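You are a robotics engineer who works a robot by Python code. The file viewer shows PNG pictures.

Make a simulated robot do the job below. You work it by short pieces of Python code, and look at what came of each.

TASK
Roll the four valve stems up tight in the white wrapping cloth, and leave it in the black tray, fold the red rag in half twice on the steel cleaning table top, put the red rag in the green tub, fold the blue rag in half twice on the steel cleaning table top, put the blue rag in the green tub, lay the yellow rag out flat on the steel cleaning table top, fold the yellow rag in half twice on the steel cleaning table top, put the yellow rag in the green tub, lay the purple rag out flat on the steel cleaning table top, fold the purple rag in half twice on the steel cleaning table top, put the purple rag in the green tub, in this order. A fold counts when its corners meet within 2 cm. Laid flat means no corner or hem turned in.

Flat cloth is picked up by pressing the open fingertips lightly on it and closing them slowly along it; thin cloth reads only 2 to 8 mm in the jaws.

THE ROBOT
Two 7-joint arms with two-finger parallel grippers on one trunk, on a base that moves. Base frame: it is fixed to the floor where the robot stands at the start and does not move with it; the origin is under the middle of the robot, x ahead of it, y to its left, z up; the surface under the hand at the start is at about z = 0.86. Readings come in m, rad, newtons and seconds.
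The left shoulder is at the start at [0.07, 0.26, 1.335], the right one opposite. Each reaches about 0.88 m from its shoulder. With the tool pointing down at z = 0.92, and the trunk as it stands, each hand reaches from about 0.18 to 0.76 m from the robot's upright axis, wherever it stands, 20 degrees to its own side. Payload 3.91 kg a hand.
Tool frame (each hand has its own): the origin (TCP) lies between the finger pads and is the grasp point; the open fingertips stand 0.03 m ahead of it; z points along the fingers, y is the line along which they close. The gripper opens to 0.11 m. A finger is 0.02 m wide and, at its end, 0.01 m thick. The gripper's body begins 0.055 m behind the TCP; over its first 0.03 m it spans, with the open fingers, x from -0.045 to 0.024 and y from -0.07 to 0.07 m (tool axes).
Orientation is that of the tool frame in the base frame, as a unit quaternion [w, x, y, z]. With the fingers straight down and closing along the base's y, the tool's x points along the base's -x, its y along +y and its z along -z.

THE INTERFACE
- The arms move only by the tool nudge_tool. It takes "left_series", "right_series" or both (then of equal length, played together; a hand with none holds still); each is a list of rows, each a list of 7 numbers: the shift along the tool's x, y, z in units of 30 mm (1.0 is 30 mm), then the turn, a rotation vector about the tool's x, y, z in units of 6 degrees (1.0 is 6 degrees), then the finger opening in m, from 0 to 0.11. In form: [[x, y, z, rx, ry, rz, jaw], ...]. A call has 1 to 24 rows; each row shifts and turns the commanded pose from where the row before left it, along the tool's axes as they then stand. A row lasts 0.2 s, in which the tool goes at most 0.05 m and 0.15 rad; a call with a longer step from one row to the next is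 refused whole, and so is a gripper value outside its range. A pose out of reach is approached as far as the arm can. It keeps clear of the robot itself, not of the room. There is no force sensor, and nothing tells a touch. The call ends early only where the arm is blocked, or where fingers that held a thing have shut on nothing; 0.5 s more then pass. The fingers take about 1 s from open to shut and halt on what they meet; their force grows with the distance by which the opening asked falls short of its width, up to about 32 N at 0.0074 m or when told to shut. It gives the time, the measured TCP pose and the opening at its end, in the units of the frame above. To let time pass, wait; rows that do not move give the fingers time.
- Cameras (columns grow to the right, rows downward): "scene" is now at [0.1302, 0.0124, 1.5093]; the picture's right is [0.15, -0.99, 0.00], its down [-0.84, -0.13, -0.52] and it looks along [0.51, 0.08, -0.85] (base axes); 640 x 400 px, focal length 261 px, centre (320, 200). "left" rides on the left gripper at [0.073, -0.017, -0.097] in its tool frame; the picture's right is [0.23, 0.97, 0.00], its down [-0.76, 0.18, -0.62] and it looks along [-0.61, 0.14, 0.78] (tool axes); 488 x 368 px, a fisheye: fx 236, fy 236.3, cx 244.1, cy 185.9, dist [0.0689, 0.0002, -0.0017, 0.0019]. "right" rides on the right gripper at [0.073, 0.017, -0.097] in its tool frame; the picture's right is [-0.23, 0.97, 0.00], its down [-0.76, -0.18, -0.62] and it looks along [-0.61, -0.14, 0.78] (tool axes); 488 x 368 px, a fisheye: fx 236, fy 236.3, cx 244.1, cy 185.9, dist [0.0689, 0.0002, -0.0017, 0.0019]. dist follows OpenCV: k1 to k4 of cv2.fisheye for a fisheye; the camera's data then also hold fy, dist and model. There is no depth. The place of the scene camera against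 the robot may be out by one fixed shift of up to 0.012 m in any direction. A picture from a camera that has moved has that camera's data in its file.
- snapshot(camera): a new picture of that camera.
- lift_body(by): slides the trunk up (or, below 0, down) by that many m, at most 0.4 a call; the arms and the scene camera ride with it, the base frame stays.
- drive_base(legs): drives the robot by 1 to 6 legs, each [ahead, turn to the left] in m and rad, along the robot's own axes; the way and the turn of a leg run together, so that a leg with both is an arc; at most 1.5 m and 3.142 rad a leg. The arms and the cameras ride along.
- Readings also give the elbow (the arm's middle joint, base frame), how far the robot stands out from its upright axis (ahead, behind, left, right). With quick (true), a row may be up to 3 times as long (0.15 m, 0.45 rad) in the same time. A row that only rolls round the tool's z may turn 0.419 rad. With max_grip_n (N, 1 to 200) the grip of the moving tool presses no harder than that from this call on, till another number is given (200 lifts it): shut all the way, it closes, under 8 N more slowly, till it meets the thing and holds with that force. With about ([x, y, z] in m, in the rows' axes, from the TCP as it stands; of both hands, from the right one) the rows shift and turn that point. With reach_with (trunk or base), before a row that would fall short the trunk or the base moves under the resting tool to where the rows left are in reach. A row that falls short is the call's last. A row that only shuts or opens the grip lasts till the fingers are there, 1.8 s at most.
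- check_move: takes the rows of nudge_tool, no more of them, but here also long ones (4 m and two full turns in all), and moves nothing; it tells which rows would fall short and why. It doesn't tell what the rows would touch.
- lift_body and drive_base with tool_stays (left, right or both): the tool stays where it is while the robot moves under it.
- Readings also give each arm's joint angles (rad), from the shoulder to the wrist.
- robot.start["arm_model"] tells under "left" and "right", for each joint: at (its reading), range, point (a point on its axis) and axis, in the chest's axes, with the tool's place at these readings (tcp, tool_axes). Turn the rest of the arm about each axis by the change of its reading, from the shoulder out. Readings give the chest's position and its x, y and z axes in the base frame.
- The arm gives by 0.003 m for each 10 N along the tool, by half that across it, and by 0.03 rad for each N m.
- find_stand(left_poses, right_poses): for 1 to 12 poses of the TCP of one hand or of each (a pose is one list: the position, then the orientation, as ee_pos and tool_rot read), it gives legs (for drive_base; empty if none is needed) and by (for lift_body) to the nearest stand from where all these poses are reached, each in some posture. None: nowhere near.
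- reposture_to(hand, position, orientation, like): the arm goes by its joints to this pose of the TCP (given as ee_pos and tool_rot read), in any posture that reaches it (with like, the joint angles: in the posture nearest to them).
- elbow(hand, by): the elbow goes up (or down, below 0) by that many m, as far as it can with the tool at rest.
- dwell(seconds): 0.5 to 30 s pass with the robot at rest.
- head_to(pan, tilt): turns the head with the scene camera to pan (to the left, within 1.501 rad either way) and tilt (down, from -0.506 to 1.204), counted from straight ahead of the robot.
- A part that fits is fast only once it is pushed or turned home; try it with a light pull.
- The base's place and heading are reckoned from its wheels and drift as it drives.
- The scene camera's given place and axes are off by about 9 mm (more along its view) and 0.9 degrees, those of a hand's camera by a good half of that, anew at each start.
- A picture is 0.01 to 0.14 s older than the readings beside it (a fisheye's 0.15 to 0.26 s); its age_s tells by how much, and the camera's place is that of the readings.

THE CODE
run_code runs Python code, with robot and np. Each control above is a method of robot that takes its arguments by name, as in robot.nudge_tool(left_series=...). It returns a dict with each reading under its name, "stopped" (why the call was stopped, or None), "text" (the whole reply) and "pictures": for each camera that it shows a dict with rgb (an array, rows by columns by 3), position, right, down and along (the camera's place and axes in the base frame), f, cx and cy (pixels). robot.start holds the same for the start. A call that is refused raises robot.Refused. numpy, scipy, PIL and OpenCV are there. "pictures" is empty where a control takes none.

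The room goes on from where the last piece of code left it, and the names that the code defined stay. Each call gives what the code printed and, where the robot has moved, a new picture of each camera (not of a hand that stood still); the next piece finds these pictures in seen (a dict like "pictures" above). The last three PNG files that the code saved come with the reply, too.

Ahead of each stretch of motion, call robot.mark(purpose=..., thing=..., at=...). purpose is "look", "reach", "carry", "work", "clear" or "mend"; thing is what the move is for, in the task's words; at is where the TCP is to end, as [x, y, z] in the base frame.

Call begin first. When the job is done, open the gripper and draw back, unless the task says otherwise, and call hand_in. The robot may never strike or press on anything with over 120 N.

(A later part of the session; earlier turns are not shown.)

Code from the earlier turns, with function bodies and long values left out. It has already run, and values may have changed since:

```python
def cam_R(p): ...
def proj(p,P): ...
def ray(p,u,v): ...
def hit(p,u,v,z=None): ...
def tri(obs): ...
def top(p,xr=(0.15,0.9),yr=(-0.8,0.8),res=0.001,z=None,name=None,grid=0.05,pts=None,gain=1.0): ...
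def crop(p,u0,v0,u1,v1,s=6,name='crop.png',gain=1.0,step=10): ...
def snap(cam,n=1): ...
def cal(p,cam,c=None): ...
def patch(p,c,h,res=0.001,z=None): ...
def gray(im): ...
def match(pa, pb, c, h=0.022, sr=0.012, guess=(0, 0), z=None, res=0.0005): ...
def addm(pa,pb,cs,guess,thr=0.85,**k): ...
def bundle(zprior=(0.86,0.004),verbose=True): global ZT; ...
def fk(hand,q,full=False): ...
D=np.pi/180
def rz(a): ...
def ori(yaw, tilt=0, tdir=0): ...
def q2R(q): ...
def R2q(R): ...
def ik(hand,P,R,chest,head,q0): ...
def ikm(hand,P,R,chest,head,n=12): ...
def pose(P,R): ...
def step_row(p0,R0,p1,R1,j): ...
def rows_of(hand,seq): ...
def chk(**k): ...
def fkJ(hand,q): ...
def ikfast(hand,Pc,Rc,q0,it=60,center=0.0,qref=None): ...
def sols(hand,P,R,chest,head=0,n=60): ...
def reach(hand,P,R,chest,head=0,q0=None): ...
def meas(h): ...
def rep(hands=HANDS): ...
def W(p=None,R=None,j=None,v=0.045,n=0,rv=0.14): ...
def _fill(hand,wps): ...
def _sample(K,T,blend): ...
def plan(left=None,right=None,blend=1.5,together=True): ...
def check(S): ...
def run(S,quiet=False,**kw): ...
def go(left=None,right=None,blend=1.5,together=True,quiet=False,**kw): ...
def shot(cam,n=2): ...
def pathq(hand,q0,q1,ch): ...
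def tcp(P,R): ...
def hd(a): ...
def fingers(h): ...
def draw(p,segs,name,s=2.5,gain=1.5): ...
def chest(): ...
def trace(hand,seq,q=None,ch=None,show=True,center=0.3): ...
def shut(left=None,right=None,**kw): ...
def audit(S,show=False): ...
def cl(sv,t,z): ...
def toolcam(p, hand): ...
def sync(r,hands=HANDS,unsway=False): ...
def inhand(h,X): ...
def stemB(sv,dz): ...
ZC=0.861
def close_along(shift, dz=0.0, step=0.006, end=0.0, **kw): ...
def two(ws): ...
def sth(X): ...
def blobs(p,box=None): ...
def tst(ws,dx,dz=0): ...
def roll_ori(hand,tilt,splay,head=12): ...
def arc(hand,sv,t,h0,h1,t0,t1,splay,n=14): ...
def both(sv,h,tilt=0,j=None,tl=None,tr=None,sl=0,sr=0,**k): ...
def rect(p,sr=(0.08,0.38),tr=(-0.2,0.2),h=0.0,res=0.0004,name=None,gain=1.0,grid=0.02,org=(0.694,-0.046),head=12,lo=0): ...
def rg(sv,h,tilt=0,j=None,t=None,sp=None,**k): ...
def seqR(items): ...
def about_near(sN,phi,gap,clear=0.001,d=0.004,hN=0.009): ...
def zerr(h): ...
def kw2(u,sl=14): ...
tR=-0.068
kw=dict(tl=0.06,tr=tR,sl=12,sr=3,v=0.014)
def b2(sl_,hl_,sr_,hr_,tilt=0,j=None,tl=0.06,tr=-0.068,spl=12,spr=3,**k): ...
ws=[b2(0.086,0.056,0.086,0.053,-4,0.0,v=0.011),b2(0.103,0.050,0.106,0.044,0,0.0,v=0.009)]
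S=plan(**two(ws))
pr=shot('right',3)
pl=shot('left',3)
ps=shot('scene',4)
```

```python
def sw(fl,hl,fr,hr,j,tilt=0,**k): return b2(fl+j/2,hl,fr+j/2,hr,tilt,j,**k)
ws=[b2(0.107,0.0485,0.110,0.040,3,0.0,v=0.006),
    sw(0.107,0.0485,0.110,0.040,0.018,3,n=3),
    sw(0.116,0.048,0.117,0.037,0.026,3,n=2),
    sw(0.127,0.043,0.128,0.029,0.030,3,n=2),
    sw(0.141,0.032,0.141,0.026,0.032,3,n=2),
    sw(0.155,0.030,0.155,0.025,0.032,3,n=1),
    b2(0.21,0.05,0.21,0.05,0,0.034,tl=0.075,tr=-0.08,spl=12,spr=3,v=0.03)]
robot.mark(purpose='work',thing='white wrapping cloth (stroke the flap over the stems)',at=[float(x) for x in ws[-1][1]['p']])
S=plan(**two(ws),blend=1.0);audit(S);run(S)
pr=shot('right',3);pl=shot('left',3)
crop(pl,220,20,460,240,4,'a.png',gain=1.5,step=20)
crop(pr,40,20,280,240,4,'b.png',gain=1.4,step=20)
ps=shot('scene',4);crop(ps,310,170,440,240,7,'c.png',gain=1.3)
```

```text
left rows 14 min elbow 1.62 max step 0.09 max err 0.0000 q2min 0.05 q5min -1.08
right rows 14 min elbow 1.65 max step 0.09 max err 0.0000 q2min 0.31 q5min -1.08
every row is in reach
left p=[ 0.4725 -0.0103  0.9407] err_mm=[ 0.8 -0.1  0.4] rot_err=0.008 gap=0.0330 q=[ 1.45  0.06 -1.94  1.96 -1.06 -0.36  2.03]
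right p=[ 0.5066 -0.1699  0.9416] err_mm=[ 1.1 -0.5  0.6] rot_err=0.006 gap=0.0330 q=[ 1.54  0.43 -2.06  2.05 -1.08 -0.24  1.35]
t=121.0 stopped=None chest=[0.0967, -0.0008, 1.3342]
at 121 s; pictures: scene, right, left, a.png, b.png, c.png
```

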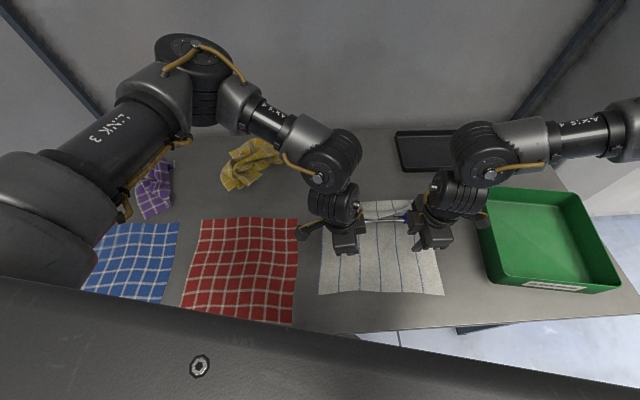

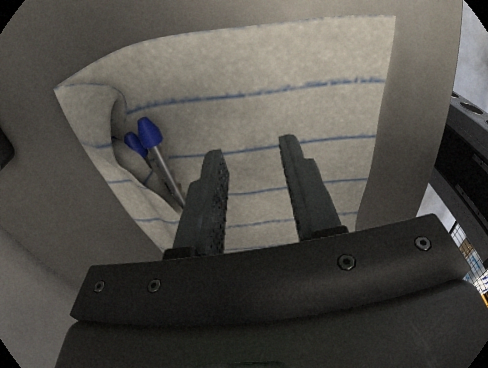

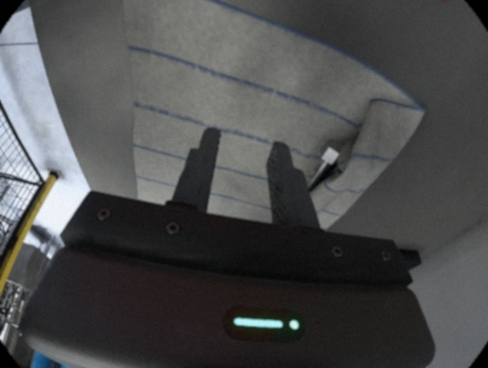

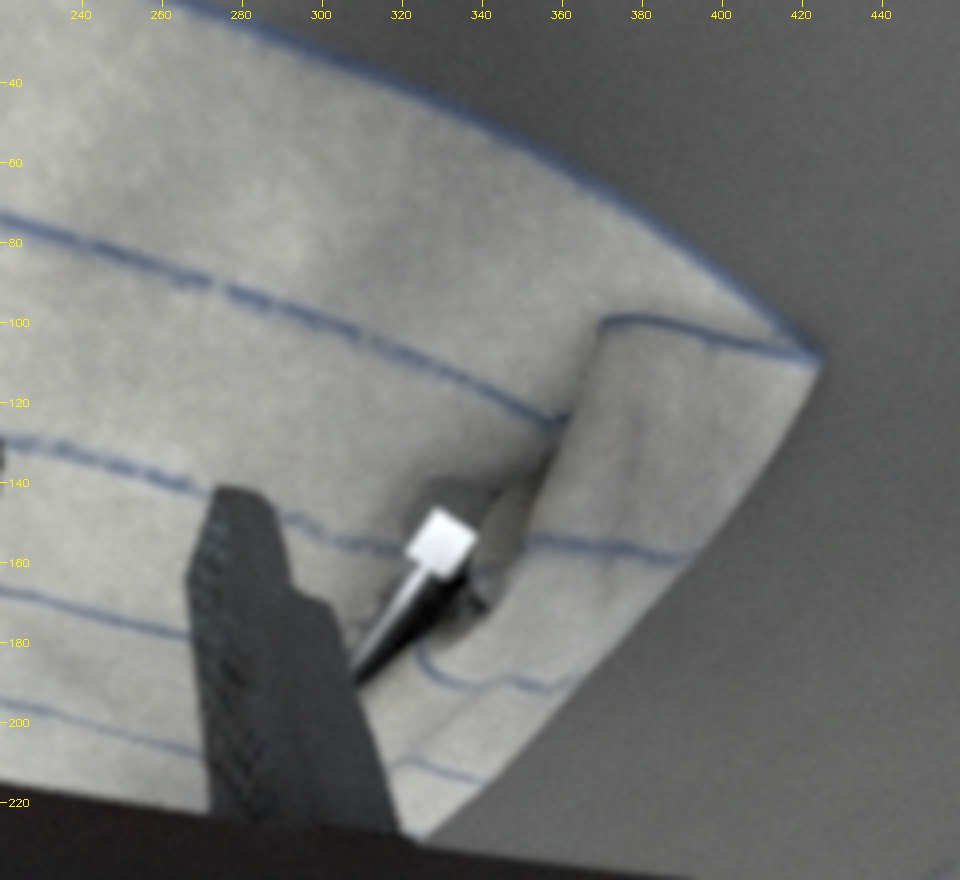

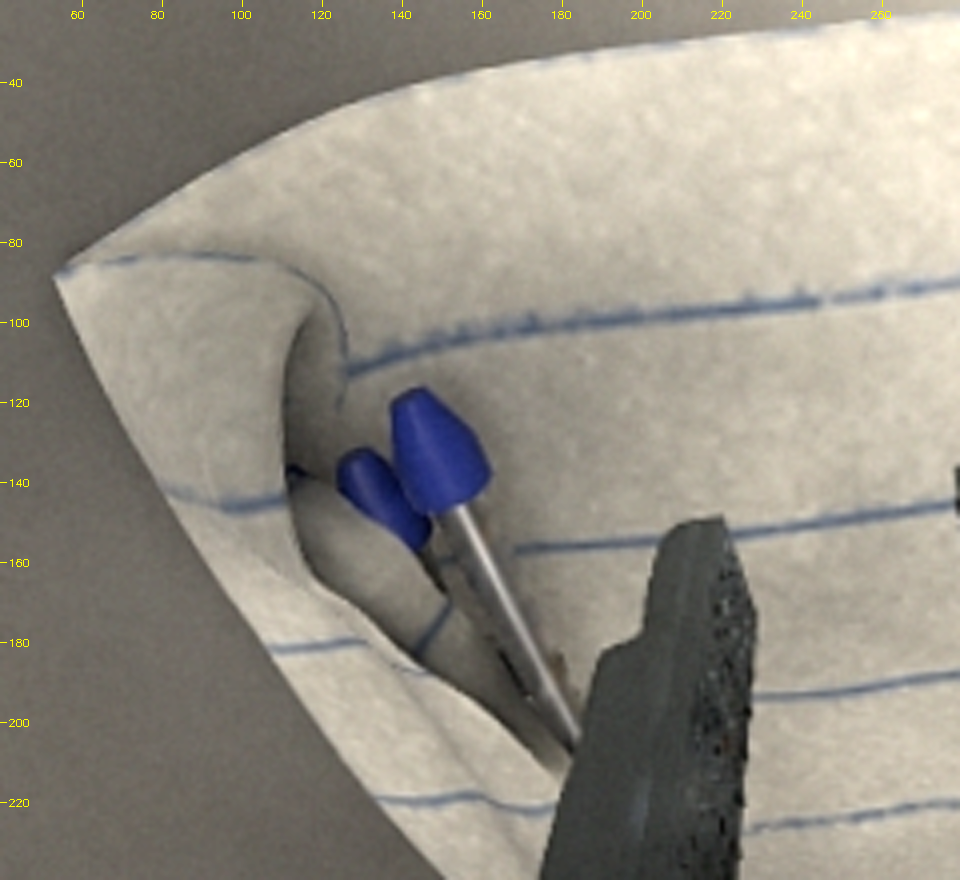

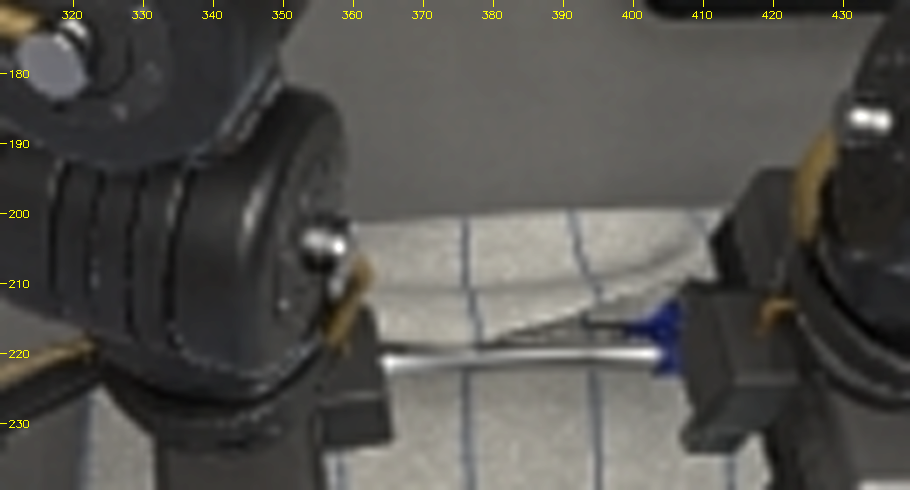

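```python
rect(pl,sr=(0.04,0.36),tr=(-0.05,0.19),h=0.0,res=0.00035,name='a.png',gain=1.5,grid=0.02,lo=20)
rect(pr,sr=(0.04,0.36),tr=(-0.19,0.05),h=0.0,res=0.00035,name='b.png',gain=1.5,grid=0.02,lo=20)
for tl_,spl in ((0.10,0),(0.10,8),(0.10,15),(0.11,8),(0.10,22)):
  for tilt in (0,-10):
    S=plan(left=[b2(0.298,0.02,0.3,0.02,tilt,0.026,tl=tl_,spl=spl)[0],b2(0.298,0.0,0.3,0.0,tilt,0.026,tl=tl_,spl=spl)[0]])
    print(tl_,spl,tilt,np.round(trace('left',S['left'],show=False)[-1],2));print('   ',check(S)[:200])
for tilt in (0,):
    S=plan(right=[b2(0.298,0.02,0.31,0.02,tilt,0.026,tr=-0.1,spr=0)[1],b2(0.298,0.0,0.31,0.0,tilt,0.026,tr=-0.1,spr=0)[1]])
    print(np.round(trace('right',S['right'],show=False)[-1],2));print('   ',check(S)[:200])
print([ (np.round(j['range'],2)) for j in robot.start['arm_model']['left']['joints']] if 'joints' in robot.start['arm_model']['left'] else robot.start['arm_model']['left'])
```

```text
0.1 0 0 [ 1.37 -0.2  -2.09  1.95 -1.19 -0.36  2.34  0.03  0.  ]
    every row is in reach
0.1 0 -10 [ 1.34 -0.09 -2.03  1.88 -1.12 -0.2   2.14  0.03  0.  ]
    every row is in reach
0.1 8 0 [ 1.32 -0.09 -2.06  2.04 -1.15 -0.53  2.28  0.03  0.  ]
    every row is in reach
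0.1 8 -10 [ 1.28  0.03 -1.98  1.97 -1.07 -0.35  2.08  0.04  0.  ]
    every row is in reach
0.1 15 0 [ 1.24  0.03 -2.02  2.1  -1.09 -0.67  2.16  0.04  0.  ]
    every row is in reach
0.1 15 -10 [ 1.2   0.14 -1.92  2.03 -1.02 -0.46  1.97  0.05  0.  ]
    every row is in reach
0.11 8 0 [ 1.32 -0.07 -2.07  2.07 -1.14 -0.54  2.29  0.03  0.  ]
    every row is in reach
0.11 8 -10 [ 1.28  0.05 -1.98  2.   -1.07 -0.36  2.08  0.03  0.  ]
    every row is in reach
0.1 22 0 [ 1.13  0.17 -1.92  2.14 -1.02 -0.79  1.94  0.06  0.  ]
    every row is in reach
0.1 22 -10 [ 1.09  0.27 -1.83  2.07 -0.96 -0.56  1.81  0.05  0.  ]
    every row is in reach
[ 1.39  0.45 -2.19  2.25 -1.09 -0.55  1.51  0.04  0.  ]
    every row is in reach
{'at': [-0.70546, 2.34939, 0.61436, 2.06961, -1.06954, 0.37367, 2.66058], 'range': [[-1.15192, 2.96706], [-0.40143, 2.56563], [-2.56563, 2.56563], [0.03491, 2.51327], [-1.46608, 1.46608], [-2.00713, 2.00713], [-3.00197, 3.00197]], 'point': [[0.0698, 0.1878, 0.0001], [0.0698, 0.2602, 0.0001], [0.1215, 0.341, 0.0608], [0.2697, 0.517, 0.1957], [0.4257, 0.3688, 0.1033], [0.4508, 0.3819, 0.0312], [0.4509, 0.3819, -0.0238]], 'axis': [[0.0, -1.0, 0.0], [0.7613, 0.0, -0.6483], [-0.4554, -0.7119, -0.5347], [0.0617, 0.5739, -0.8166], [-0.8248, -0.4314, -0.3655], [-0.4633, 0.8862, -0.0006], [-0.0008, 0.0003, 1.0]], 'slides': [False, False, False, False, False, False, False], 'tcp': [0.451, 0.3819, -0.1588], 'tool_axes': [[-1.0, -0.0008, -0.0008], [-0.0008, 1.0, -0.0003], [0.0008, -0.0003, -1.0]]}
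at 121 s; pictures: scene, a.png, b.png
```

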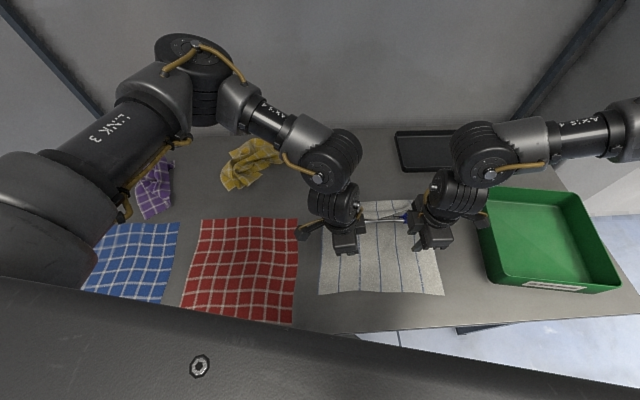

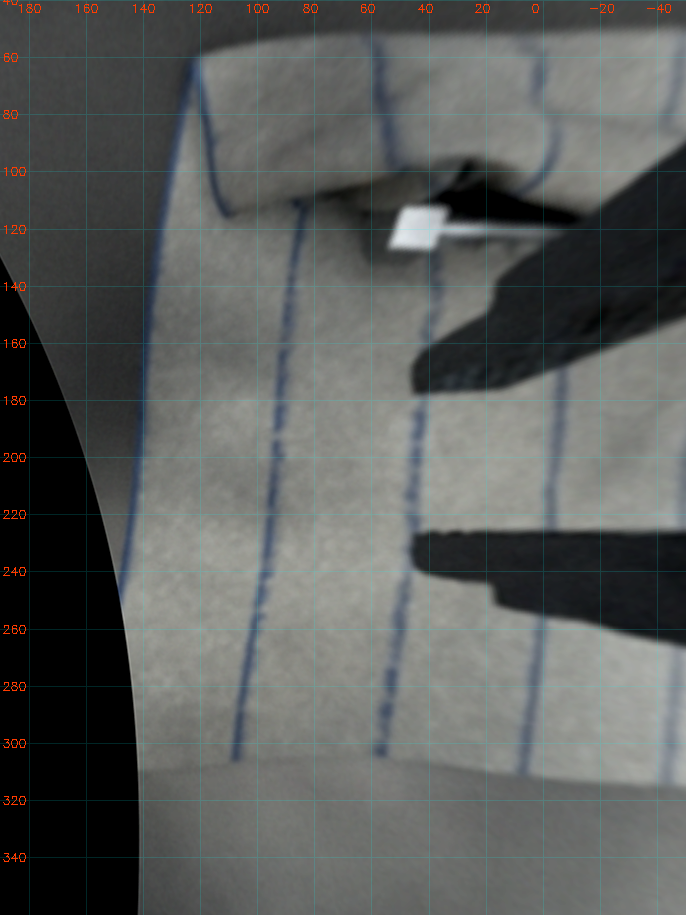

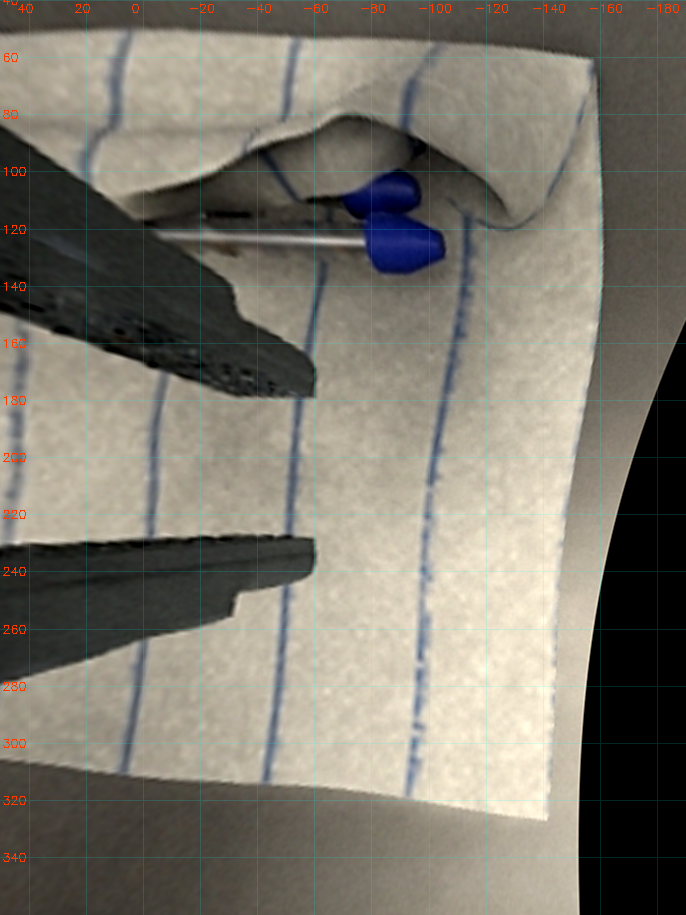

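```python
k=dict(tl=0.10,tr=-0.10,spl=3,spr=0)
ws=[b2(0.275,0.03,0.288,0.03,0,0.028,**k,v=0.03),b2(0.287,0.012,0.301,0.012,0,0.028,**k,v=0.02),b2(0.287,-0.0015,0.301,-0.002,0,0.028,**k,v=0.007)]
robot.mark(purpose='reach',thing='white wrapping cloth (near edge)',at=[float(x) for x in ws[-1][1]['p']])
S=plan(**two(ws));audit(S);run(S)
pr=shot('right',2);pl=shot('left',2)
crop(pl,150,60,350,220,4,'a.png',gain=1.5,step=20)
crop(pr,150,60,350,220,4,'b.png',gain=1.4,step=20)
```

```text
left rows 8 min elbow 1.96 max step 0.10 max err 0.0000 q2min -0.15 q5min -1.17
right rows 8 min elbow 2.08 max step 0.07 max err 0.0000 q2min 0.43 q5min -1.09
every row is in reach
left p=[ 0.3921 -0.0064  0.8917] err_mm=[-0.1 -0.1  2.2] rot_err=0.012 gap=0.0279 q=[ 1.34 -0.13 -2.06  1.97 -1.18 -0.43  2.28]
right p=[ 0.4199 -0.2067  0.8911] err_mm=[-0.5 -0.3  2.1] rot_err=0.004 gap=0.0279 q=[ 1.39  0.46 -2.17  2.22 -1.09 -0.52  1.48]
t=123.0 stopped=None chest=[0.0954, -0.0004, 1.3351]
at 123 s; pictures: scene, right, left, a.png, b.png
```

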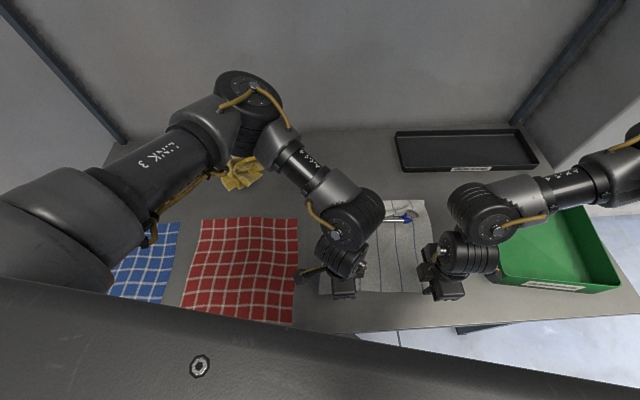

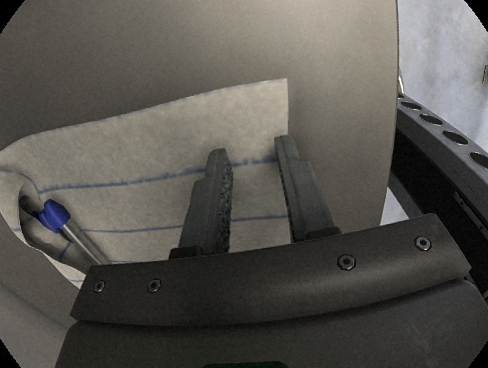

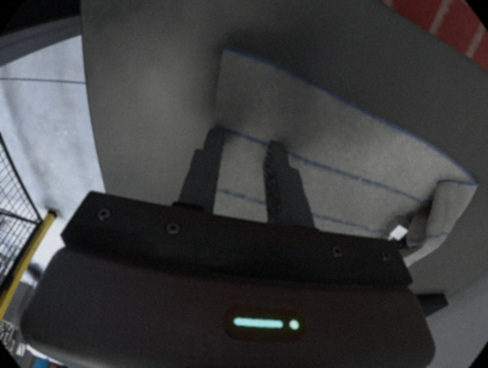

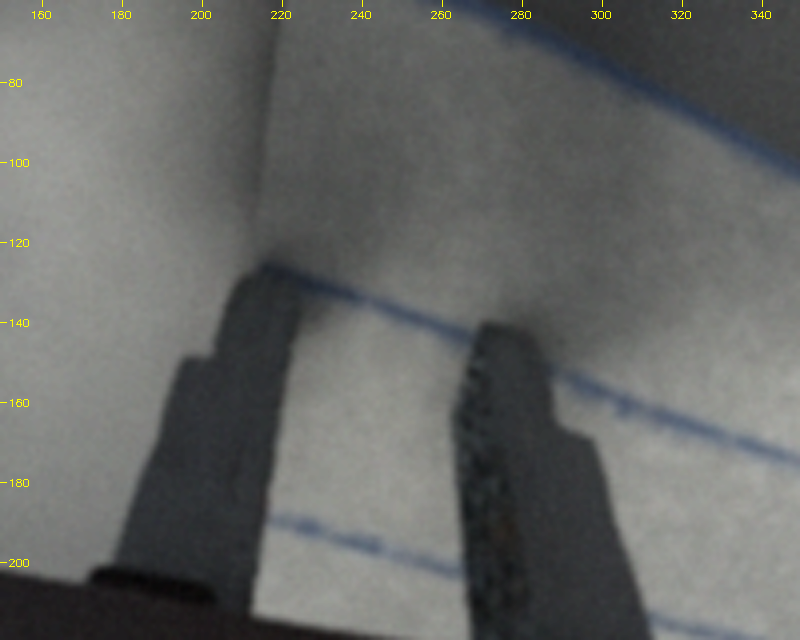

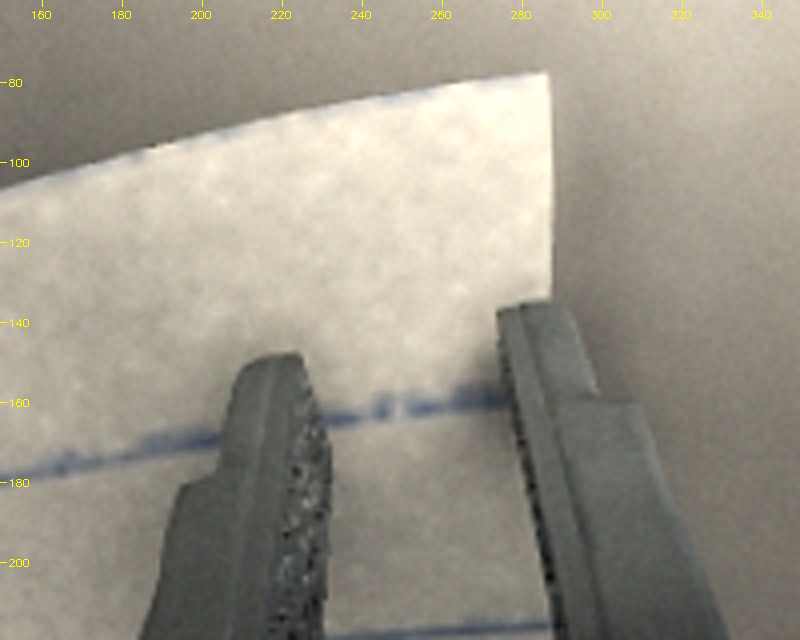

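```python
close_along({'left':hd(12)*0.7,'right':hd(12)*0.7},dz=0,step=0.006)
pr=shot('right',2);pl=shot('left',2)
crop(pl,150,40,350,220,4,'a.png',gain=1.5,step=20)
crop(pr,150,40,350,220,4,'b.png',gain=1.4,step=20)
```

```text
left p=[ 0.4014 -0.0048  0.8916] err_mm=[-0.3 -0.5  2.1] rot_err=0.013 gap=0.0017 q=[ 1.35 -0.11 -2.05  1.95 -1.17 -0.41  2.23]
right p=[ 0.4289 -0.2044  0.8911] err_mm=[-1.1 -0.   2.1] rot_err=0.006 gap=0.0017 q=[ 1.4   0.46 -2.16  2.19 -1.09 -0.5   1.45]
t=124.5 stopped=None chest=[0.095, -0.0005, 1.3348]
at 125 s; pictures: scene, right, left, a.png, b.png
```

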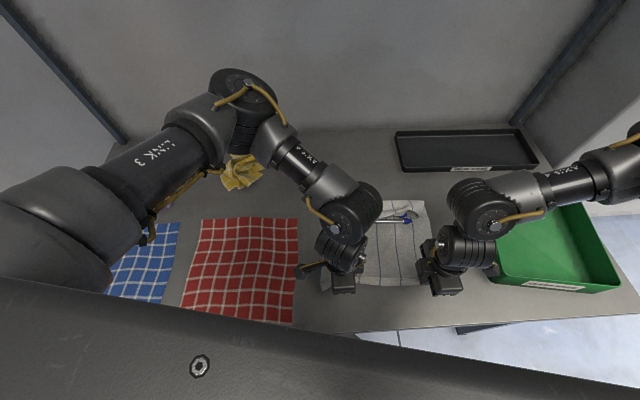

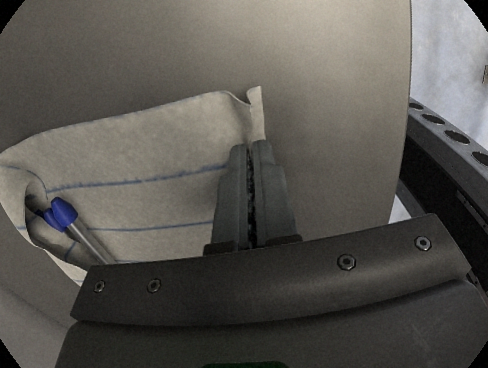

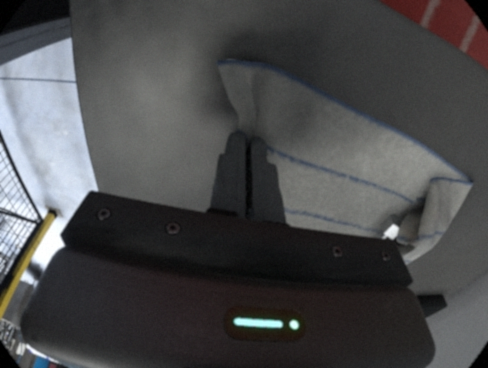

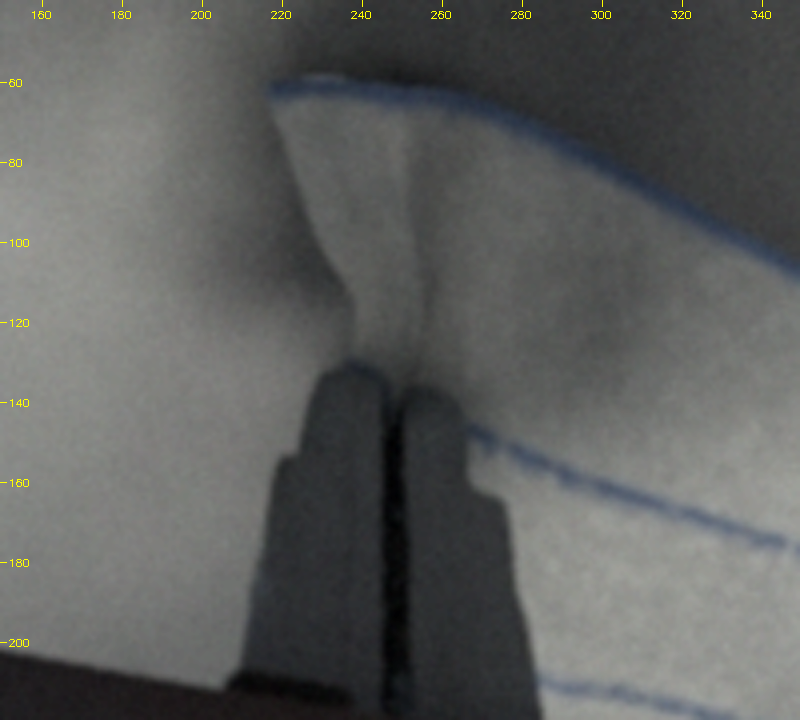

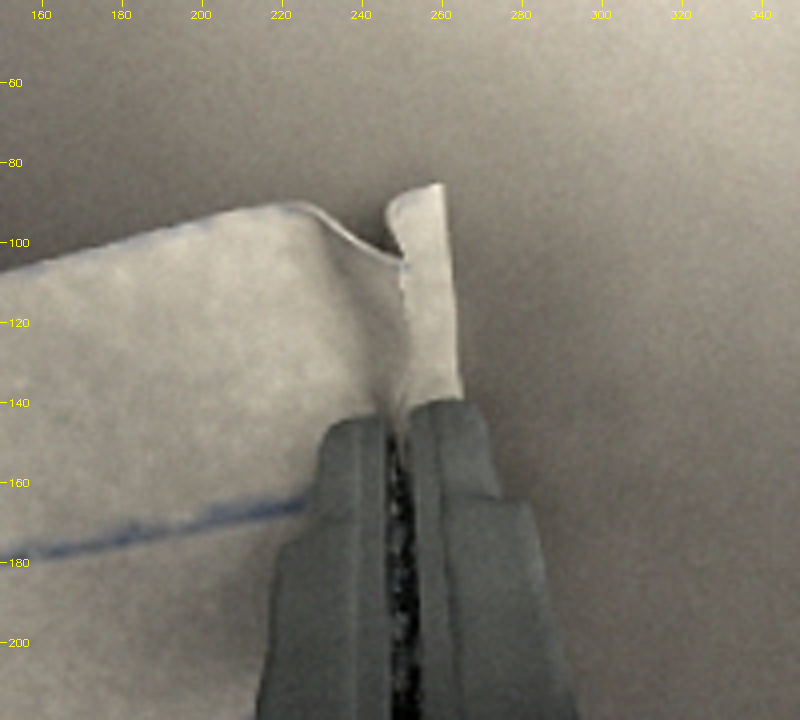

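```python
def invol(circ,L,th):
    # circ: [(s,h,r),...] near -> top -> far; string leaves the first circle's bottom heading +s; th = heading in degrees (0 near, 90 up, 180 far)
    used=0;a0=0
    for i,(s0,h0,r) in enumerate(circ):
        if i+1<len(circ):
            s1,h1,r1=circ[i+1];a1=np.arctan2(h1-h0,s1-s0)%(2*np.pi)
        else: a1=9
        a=th*D
        if a<=a1:
            used+=r*(a-a0);return np.array([s0+r*np.sin(a),h0-r*np.cos(a)])+(L-used)*np.array([np.cos(a),np.sin(a)])
        used+=r*(a1-a0)+np.hypot(s1-s0,h1-h0);a0=a1
CL=[(0.124,0.010,0.012),(0.099,0.030,0.014),(0.077,0.010,0.014)];CR=[(0.124,0.009,0.010),(0.093,0.024,0.013),(0.077,0.009,0.013)]
ws=[]
for th,sl_ in ((8,0.003),(25,0.008),(45,0.010),(70,0.010),(95,0.008),(120,0.005),(145,0.002),(165,0.0),(182,0.0)):
    a=invol(CL,0.153-sl_,th);b=invol(CR,0.167-sl_,th);f=min(1,th/150)
    tilt=-12*min(1,th/60) if th<130 else -12+(th-130)/52*7
    print(th,np.round(a,3),np.round(b,3),tilt)
    ws.append(b2(a[0],a[1],b[0],b[1],tilt,0.0,tl=0.10-0.015*f,tr=-0.10-0.015*f,spl=3+7*f,spr=0,v=0.03 if th<130 else 0.016))
robot.mark(purpose='work',thing='white wrapping cloth (wind the tail over the stems)',at=[float(x) for x in ws[-1][1]['p']])
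S=plan(**two(ws));audit(S)
```

```text
8 [0.273 0.019] [0.286 0.022] -1.6
25 [0.256 0.058] [0.268 0.065] -5.0
45 [0.227 0.096] [0.237 0.107] -9.0
70 [0.179 0.126] [0.183 0.142] -12
95 [0.125 0.136] [0.122 0.152] -12
120 [0.073 0.122] [0.062 0.136] -12
145 [0.035 0.092] [0.015 0.097] -9.98076923076923
165 [0.02  0.066] [-0.003  0.063] -7.288461538461538
182 [0.017 0.041] [-0.007  0.034] -5.0
left rows 20 min elbow 1.19 max step 0.10 max err 0.0000 q2min -0.11 q5min -1.15
right rows 20 min elbow 0.76 max step 0.16 max err 0.0000 q2min -0.01 q5min -1.12
every row is in reach
at 125 s; pictures: scene
```

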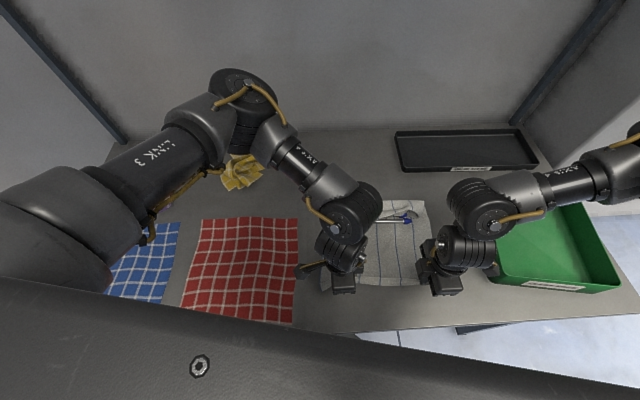

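```python
ws=[]
for th,sl_,tilt in ((8,0.003,-1),(25,0.008,-5),(45,0.010,-9),(70,0.010,-12),(95,0.008,-12),(120,0.005,-10),(145,0.003,-5),(165,0.002,-2),(182,0.002,0)):
    a=invol(CL,0.153-sl_,th);b=invol(CR,0.167-sl_,th);f=min(1,th/150)
    ws.append(b2(a[0],a[1],b[0],b[1],tilt,0.0,tl=0.10-0.015*f,tr=-0.10-0.013*f,spl=3+7*f,spr=0,v=0.03 if th<130 else 0.016))
S=plan(**two(ws));audit(S);run(S)
pr=shot('right',3);pl=shot('left',3)
crop(pl,80,0,320,230,4,'a.png',gain=1.5,step=20)
crop(pr,200,0,440,230,4,'b.png',gain=1.4,step=20)
ps=shot('scene',4);rect(ps,sr=(-0.06,0.2),tr=(-0.2,0.2),h=0.01,res=0.0004,name='c.png',gain=1.3)
```

```text
left rows 20 min elbow 1.29 max step 0.09 max err 0.0000 q2min -0.11 q5min -1.15
right rows 20 min elbow 0.94 max step 0.14 max err 0.0000 q2min 0.11 q5min -1.12
every row is in reach
left p=[0.6578 0.0381 0.9317] err_mm=[ 1.3 -0.2 -0.1] rot_err=0.014 gap=0.0017 q=[ 1.49  0.11 -2.    1.32 -0.95  0.06  1.45]
right p=[ 0.7225 -0.1557  0.9253] err_mm=[ 0.4 -0.2  0.7] rot_err=0.004 gap=0.0017 q=[ 1.53  0.1  -2.21  1.01 -1.    0.29  0.8 ]
t=129.0 stopped=None chest=[0.0962, -0.0003, 1.3341]
at 129 s; pictures: scene, right, left, a.png, b.png, c.png
```

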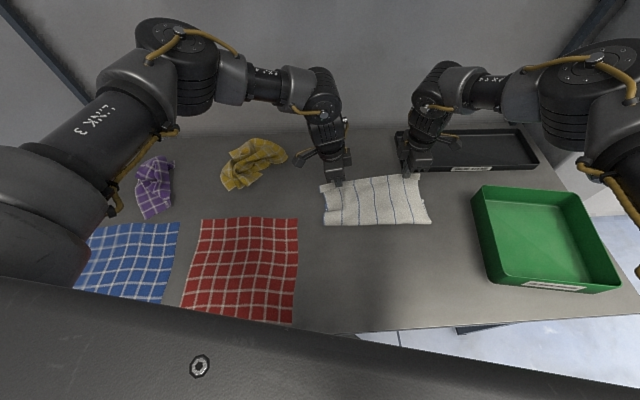

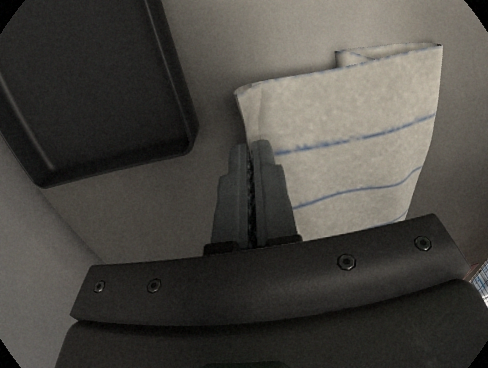

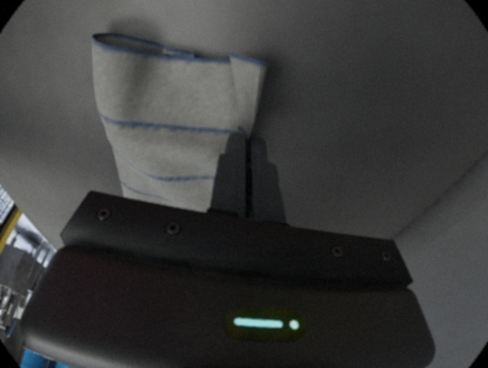

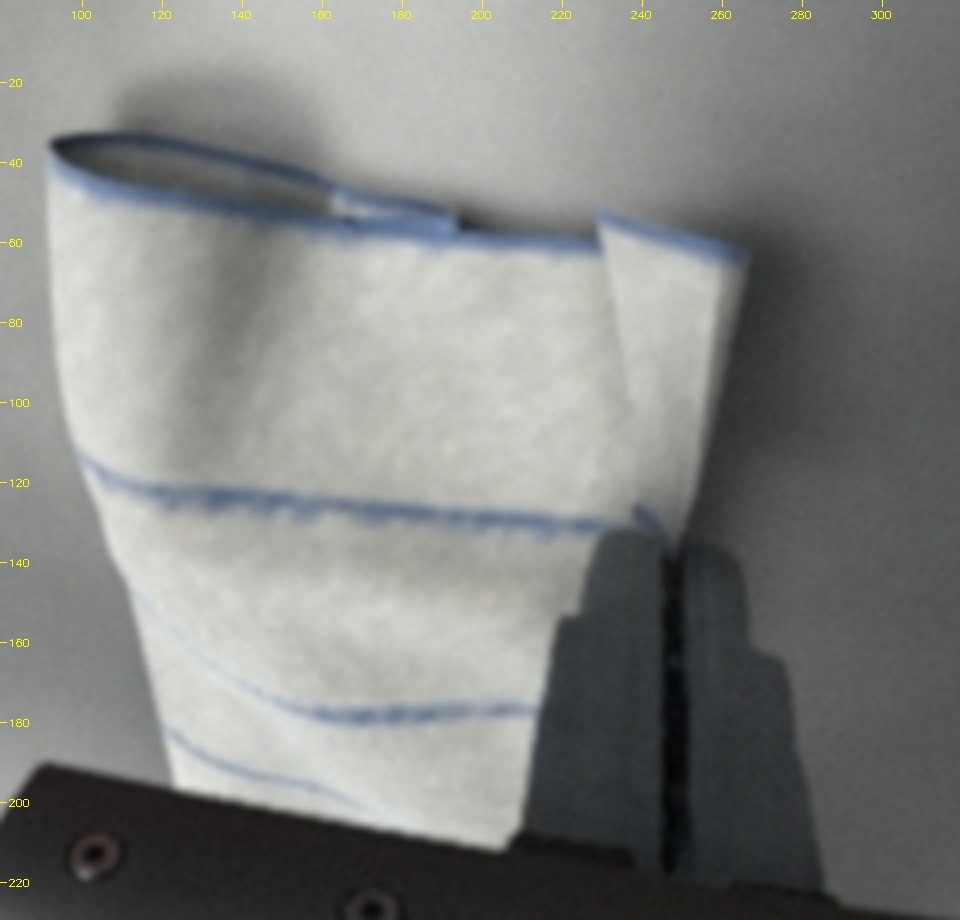

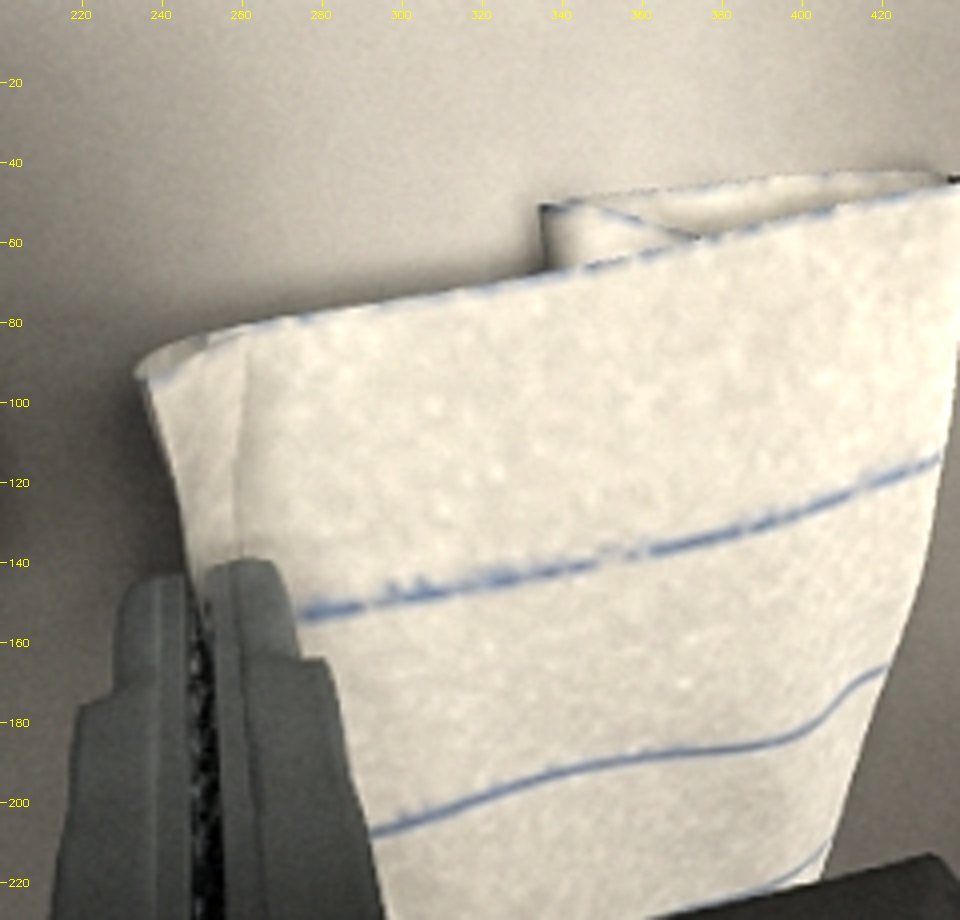

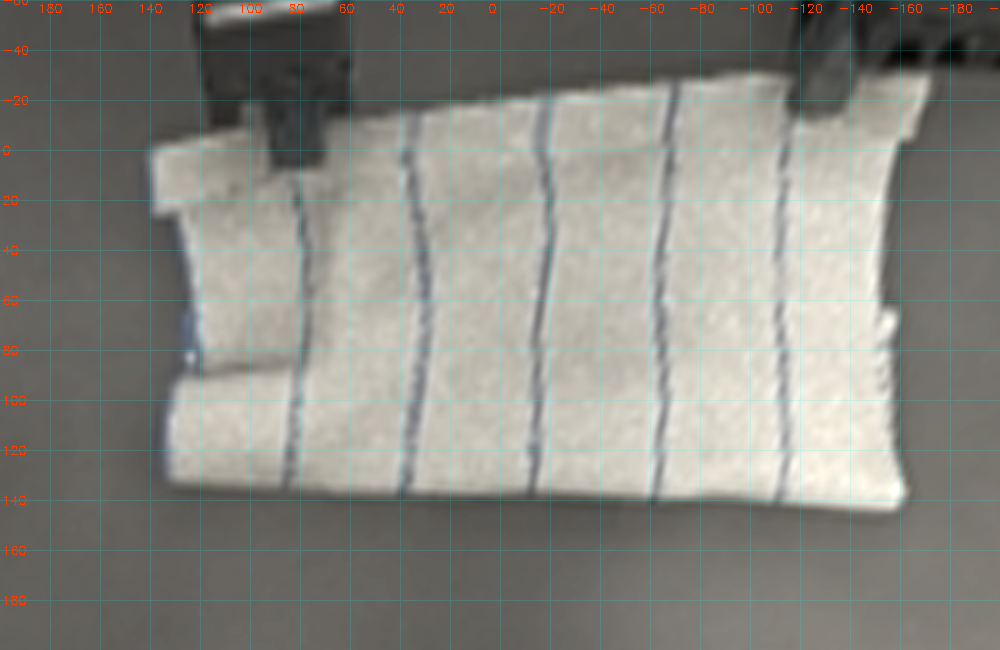

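```python
k=dict(tl=0.085,tr=-0.113,spl=10,spr=0)
ws=[b2(0.022,0.024,0.000,0.02,0,0.0,**k,v=0.014),b2(0.028,0.011,0.006,0.009,0,0.0,**k,v=0.012),
    b2(0.026,0.009,0.005,0.008,0,0.016,**k,n=2),
    b2(0.012,0.008,-0.004,0.007,0,0.022,**k,n=2),
    b2(-0.004,0.008,-0.011,0.008,0,0.020,**k,n=2),
    b2(-0.012,0.02,-0.013,0.025,2,0.02,**k,n=1),
    b2(0.0,0.06,0.0,0.06,3,0.03,**k,v=0.03)]
robot.mark(purpose='work',thing='white wrapping cloth (lay its end down)',at=[float(x) for x in ws[-1][1]['p']])
S=plan(**two(ws),blend=1.0);audit(S);run(S)
pr=shot('right',3);pl=shot('left',3)
crop(pl,60,0,320,230,4,'a.png',gain=1.5,step=20)
crop(pr,180,0,440,230,4,'b.png',gain=1.4,step=20)
ps=shot('scene',4);rect(ps,sr=(-0.06,0.2),tr=(-0.2,0.2),h=0.01,res=0.0004,name='c.png',gain=1.3)
```

```text
left rows 12 min elbow 1.10 max step 0.11 max err 0.0000 q2min 0.09 q5min -1.08
right rows 12 min elbow 0.82 max step 0.15 max err 0.0000 q2min 0.08 q5min -1.13
every row is in reach
left p=[0.6754 0.0417 0.9508] err_mm=[ 1.7 -0.2  0.3] rot_err=0.013 gap=0.0306 q=[ 1.53  0.11 -2.    1.33 -0.95  0.04  1.45]
right p=[ 0.7166 -0.1578  0.9509] err_mm=[ 0.6 -0.9 -0.1] rot_err=0.003 gap=0.0303 q=[ 1.59  0.18 -2.14  1.18 -1.01  0.18  0.86]
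t=132.1 stopped=None chest=[0.0968, -0.0006, 1.3344]
at 132 s; pictures: scene, right, left, a.png, b.png, c.png
```

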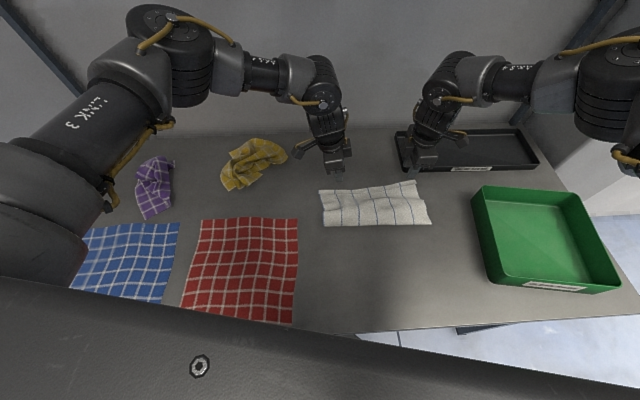

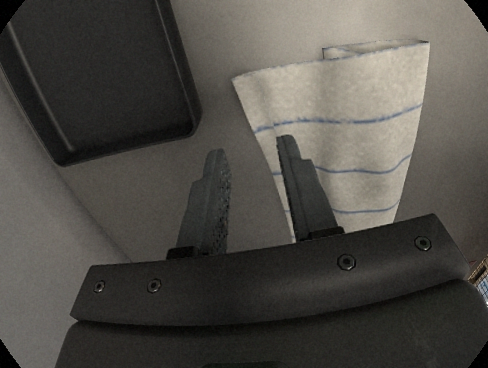

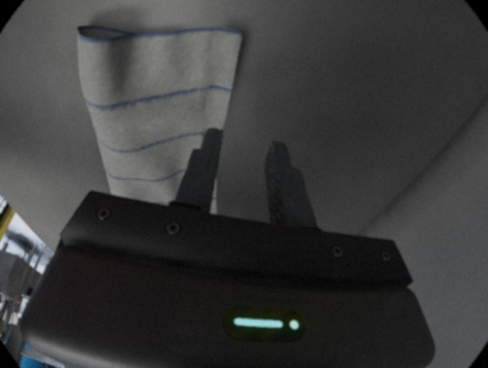

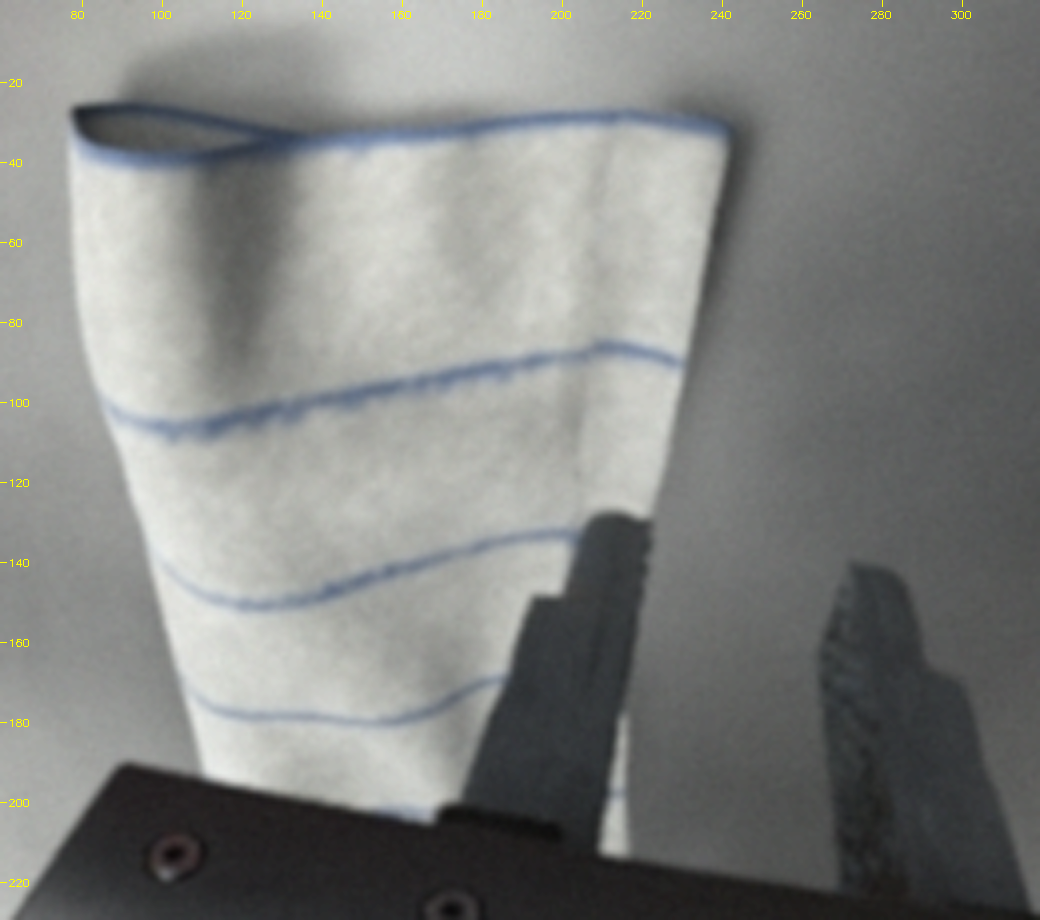

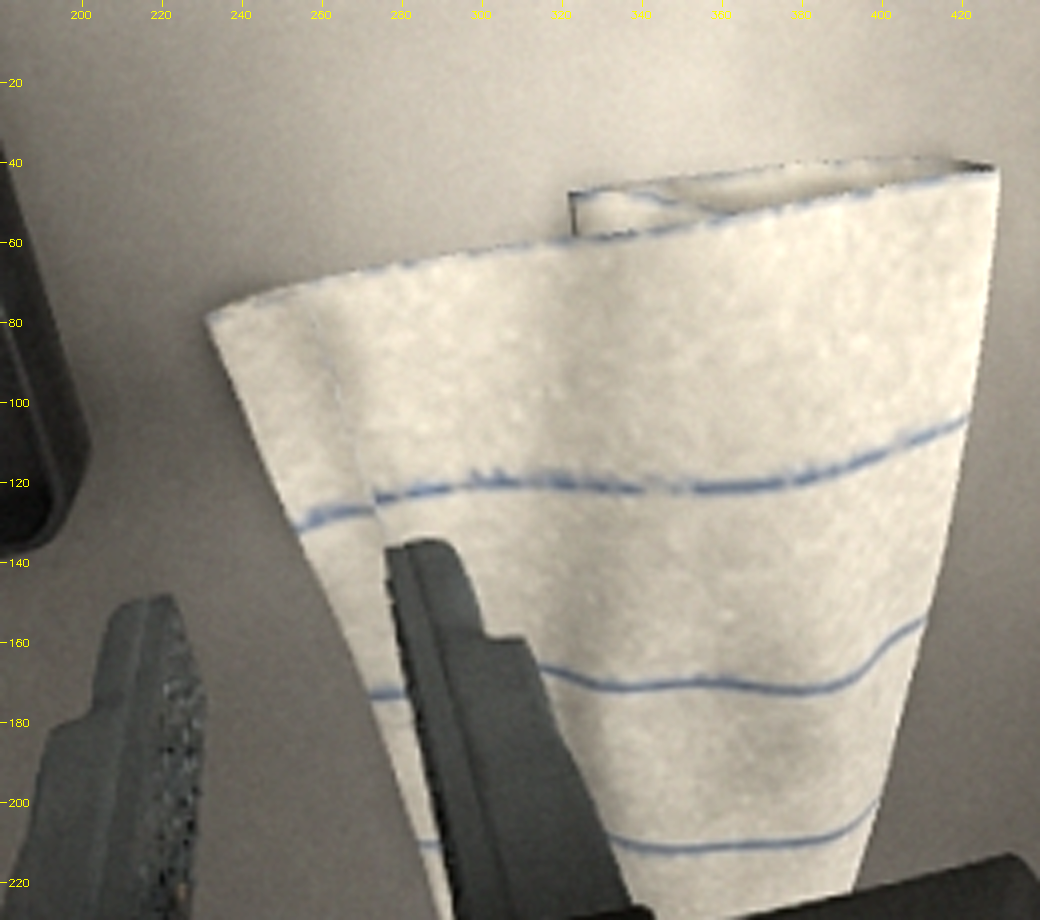

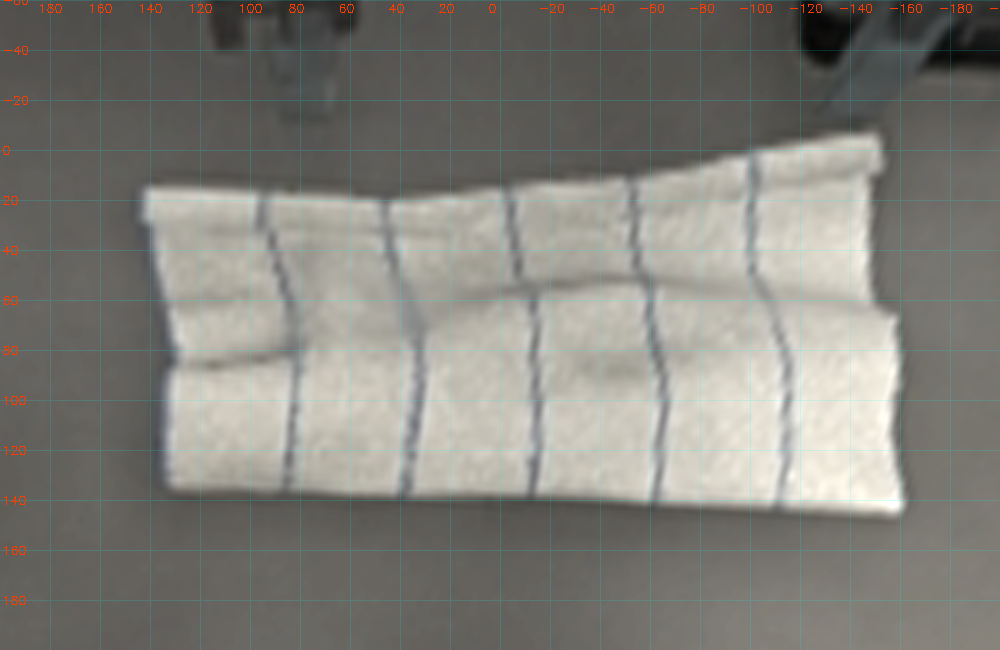

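```python
TG=-0.006
RL_=roll_ori('left',0,28)
wl=[W(tcp(cl(0.04,0.16,ZC+0.07),roll_ori('left',0,18)),roll_ori('left',0,18),0.03,v=0.04),W(tcp(cl(0.10,0.215,ZC+0.05),RL_),RL_,0.03,v=0.035)]
wr=[rg(0.05,0.07,0,0.07,-0.07,0,v=0.03),rg(0.097,0.062,0,0.100,TG,0,v=0.03),rg(0.097,0.045,0,0.100,TG,0,v=0.02)]
robot.mark(purpose='reach',thing='white wrapping cloth roll',at=[float(x) for x in rg(0.097,0.004,0,0.1,TG,0)['p']])
S=plan(left=wl,right=wr,together=False);audit(S);run(S)
pr=shot('right',3);pl=shot('left',3)
crop(pl,100,0,400,230,3,'a.png',gain=1.5,step=20)
crop(pr,100,0,400,240,3,'b.png',gain=1.4,step=20)
rect(pr,sr=(-0.02,0.18),tr=(-0.18,0.06),h=0.008,res=0.0003,name='c.png',gain=1.5,grid=0.01,lo=20)
```

```text
left rows 8 min elbow 1.37 max step 0.14 max err 0.0000 q2min 0.17 q5min -1.03
right rows 8 min elbow 1.19 max step 0.09 max err 0.0000 q2min 0.11 q5min -1.11
every row is in reach
left p=[0.5499 0.1575 0.9366] err_mm=[ 1.3  0.2 -0.9] rot_err=0.007 gap=0.0306 q=[ 1.4   0.71 -1.97  1.97 -0.64 -0.2   1.3 ]
right p=[ 0.6009 -0.0721  0.9362] err_mm=[ 0.5 -0.1  0.2] rot_err=0.008 gap=0.1006 q=[ 1.54  0.11 -2.02  1.54 -1.12 -0.02  1.23]
t=134.4 stopped=None chest=[0.0964, -0.0005, 1.3333]
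at 134 s; pictures: scene, right, left, a.png, b.png, c.png
```

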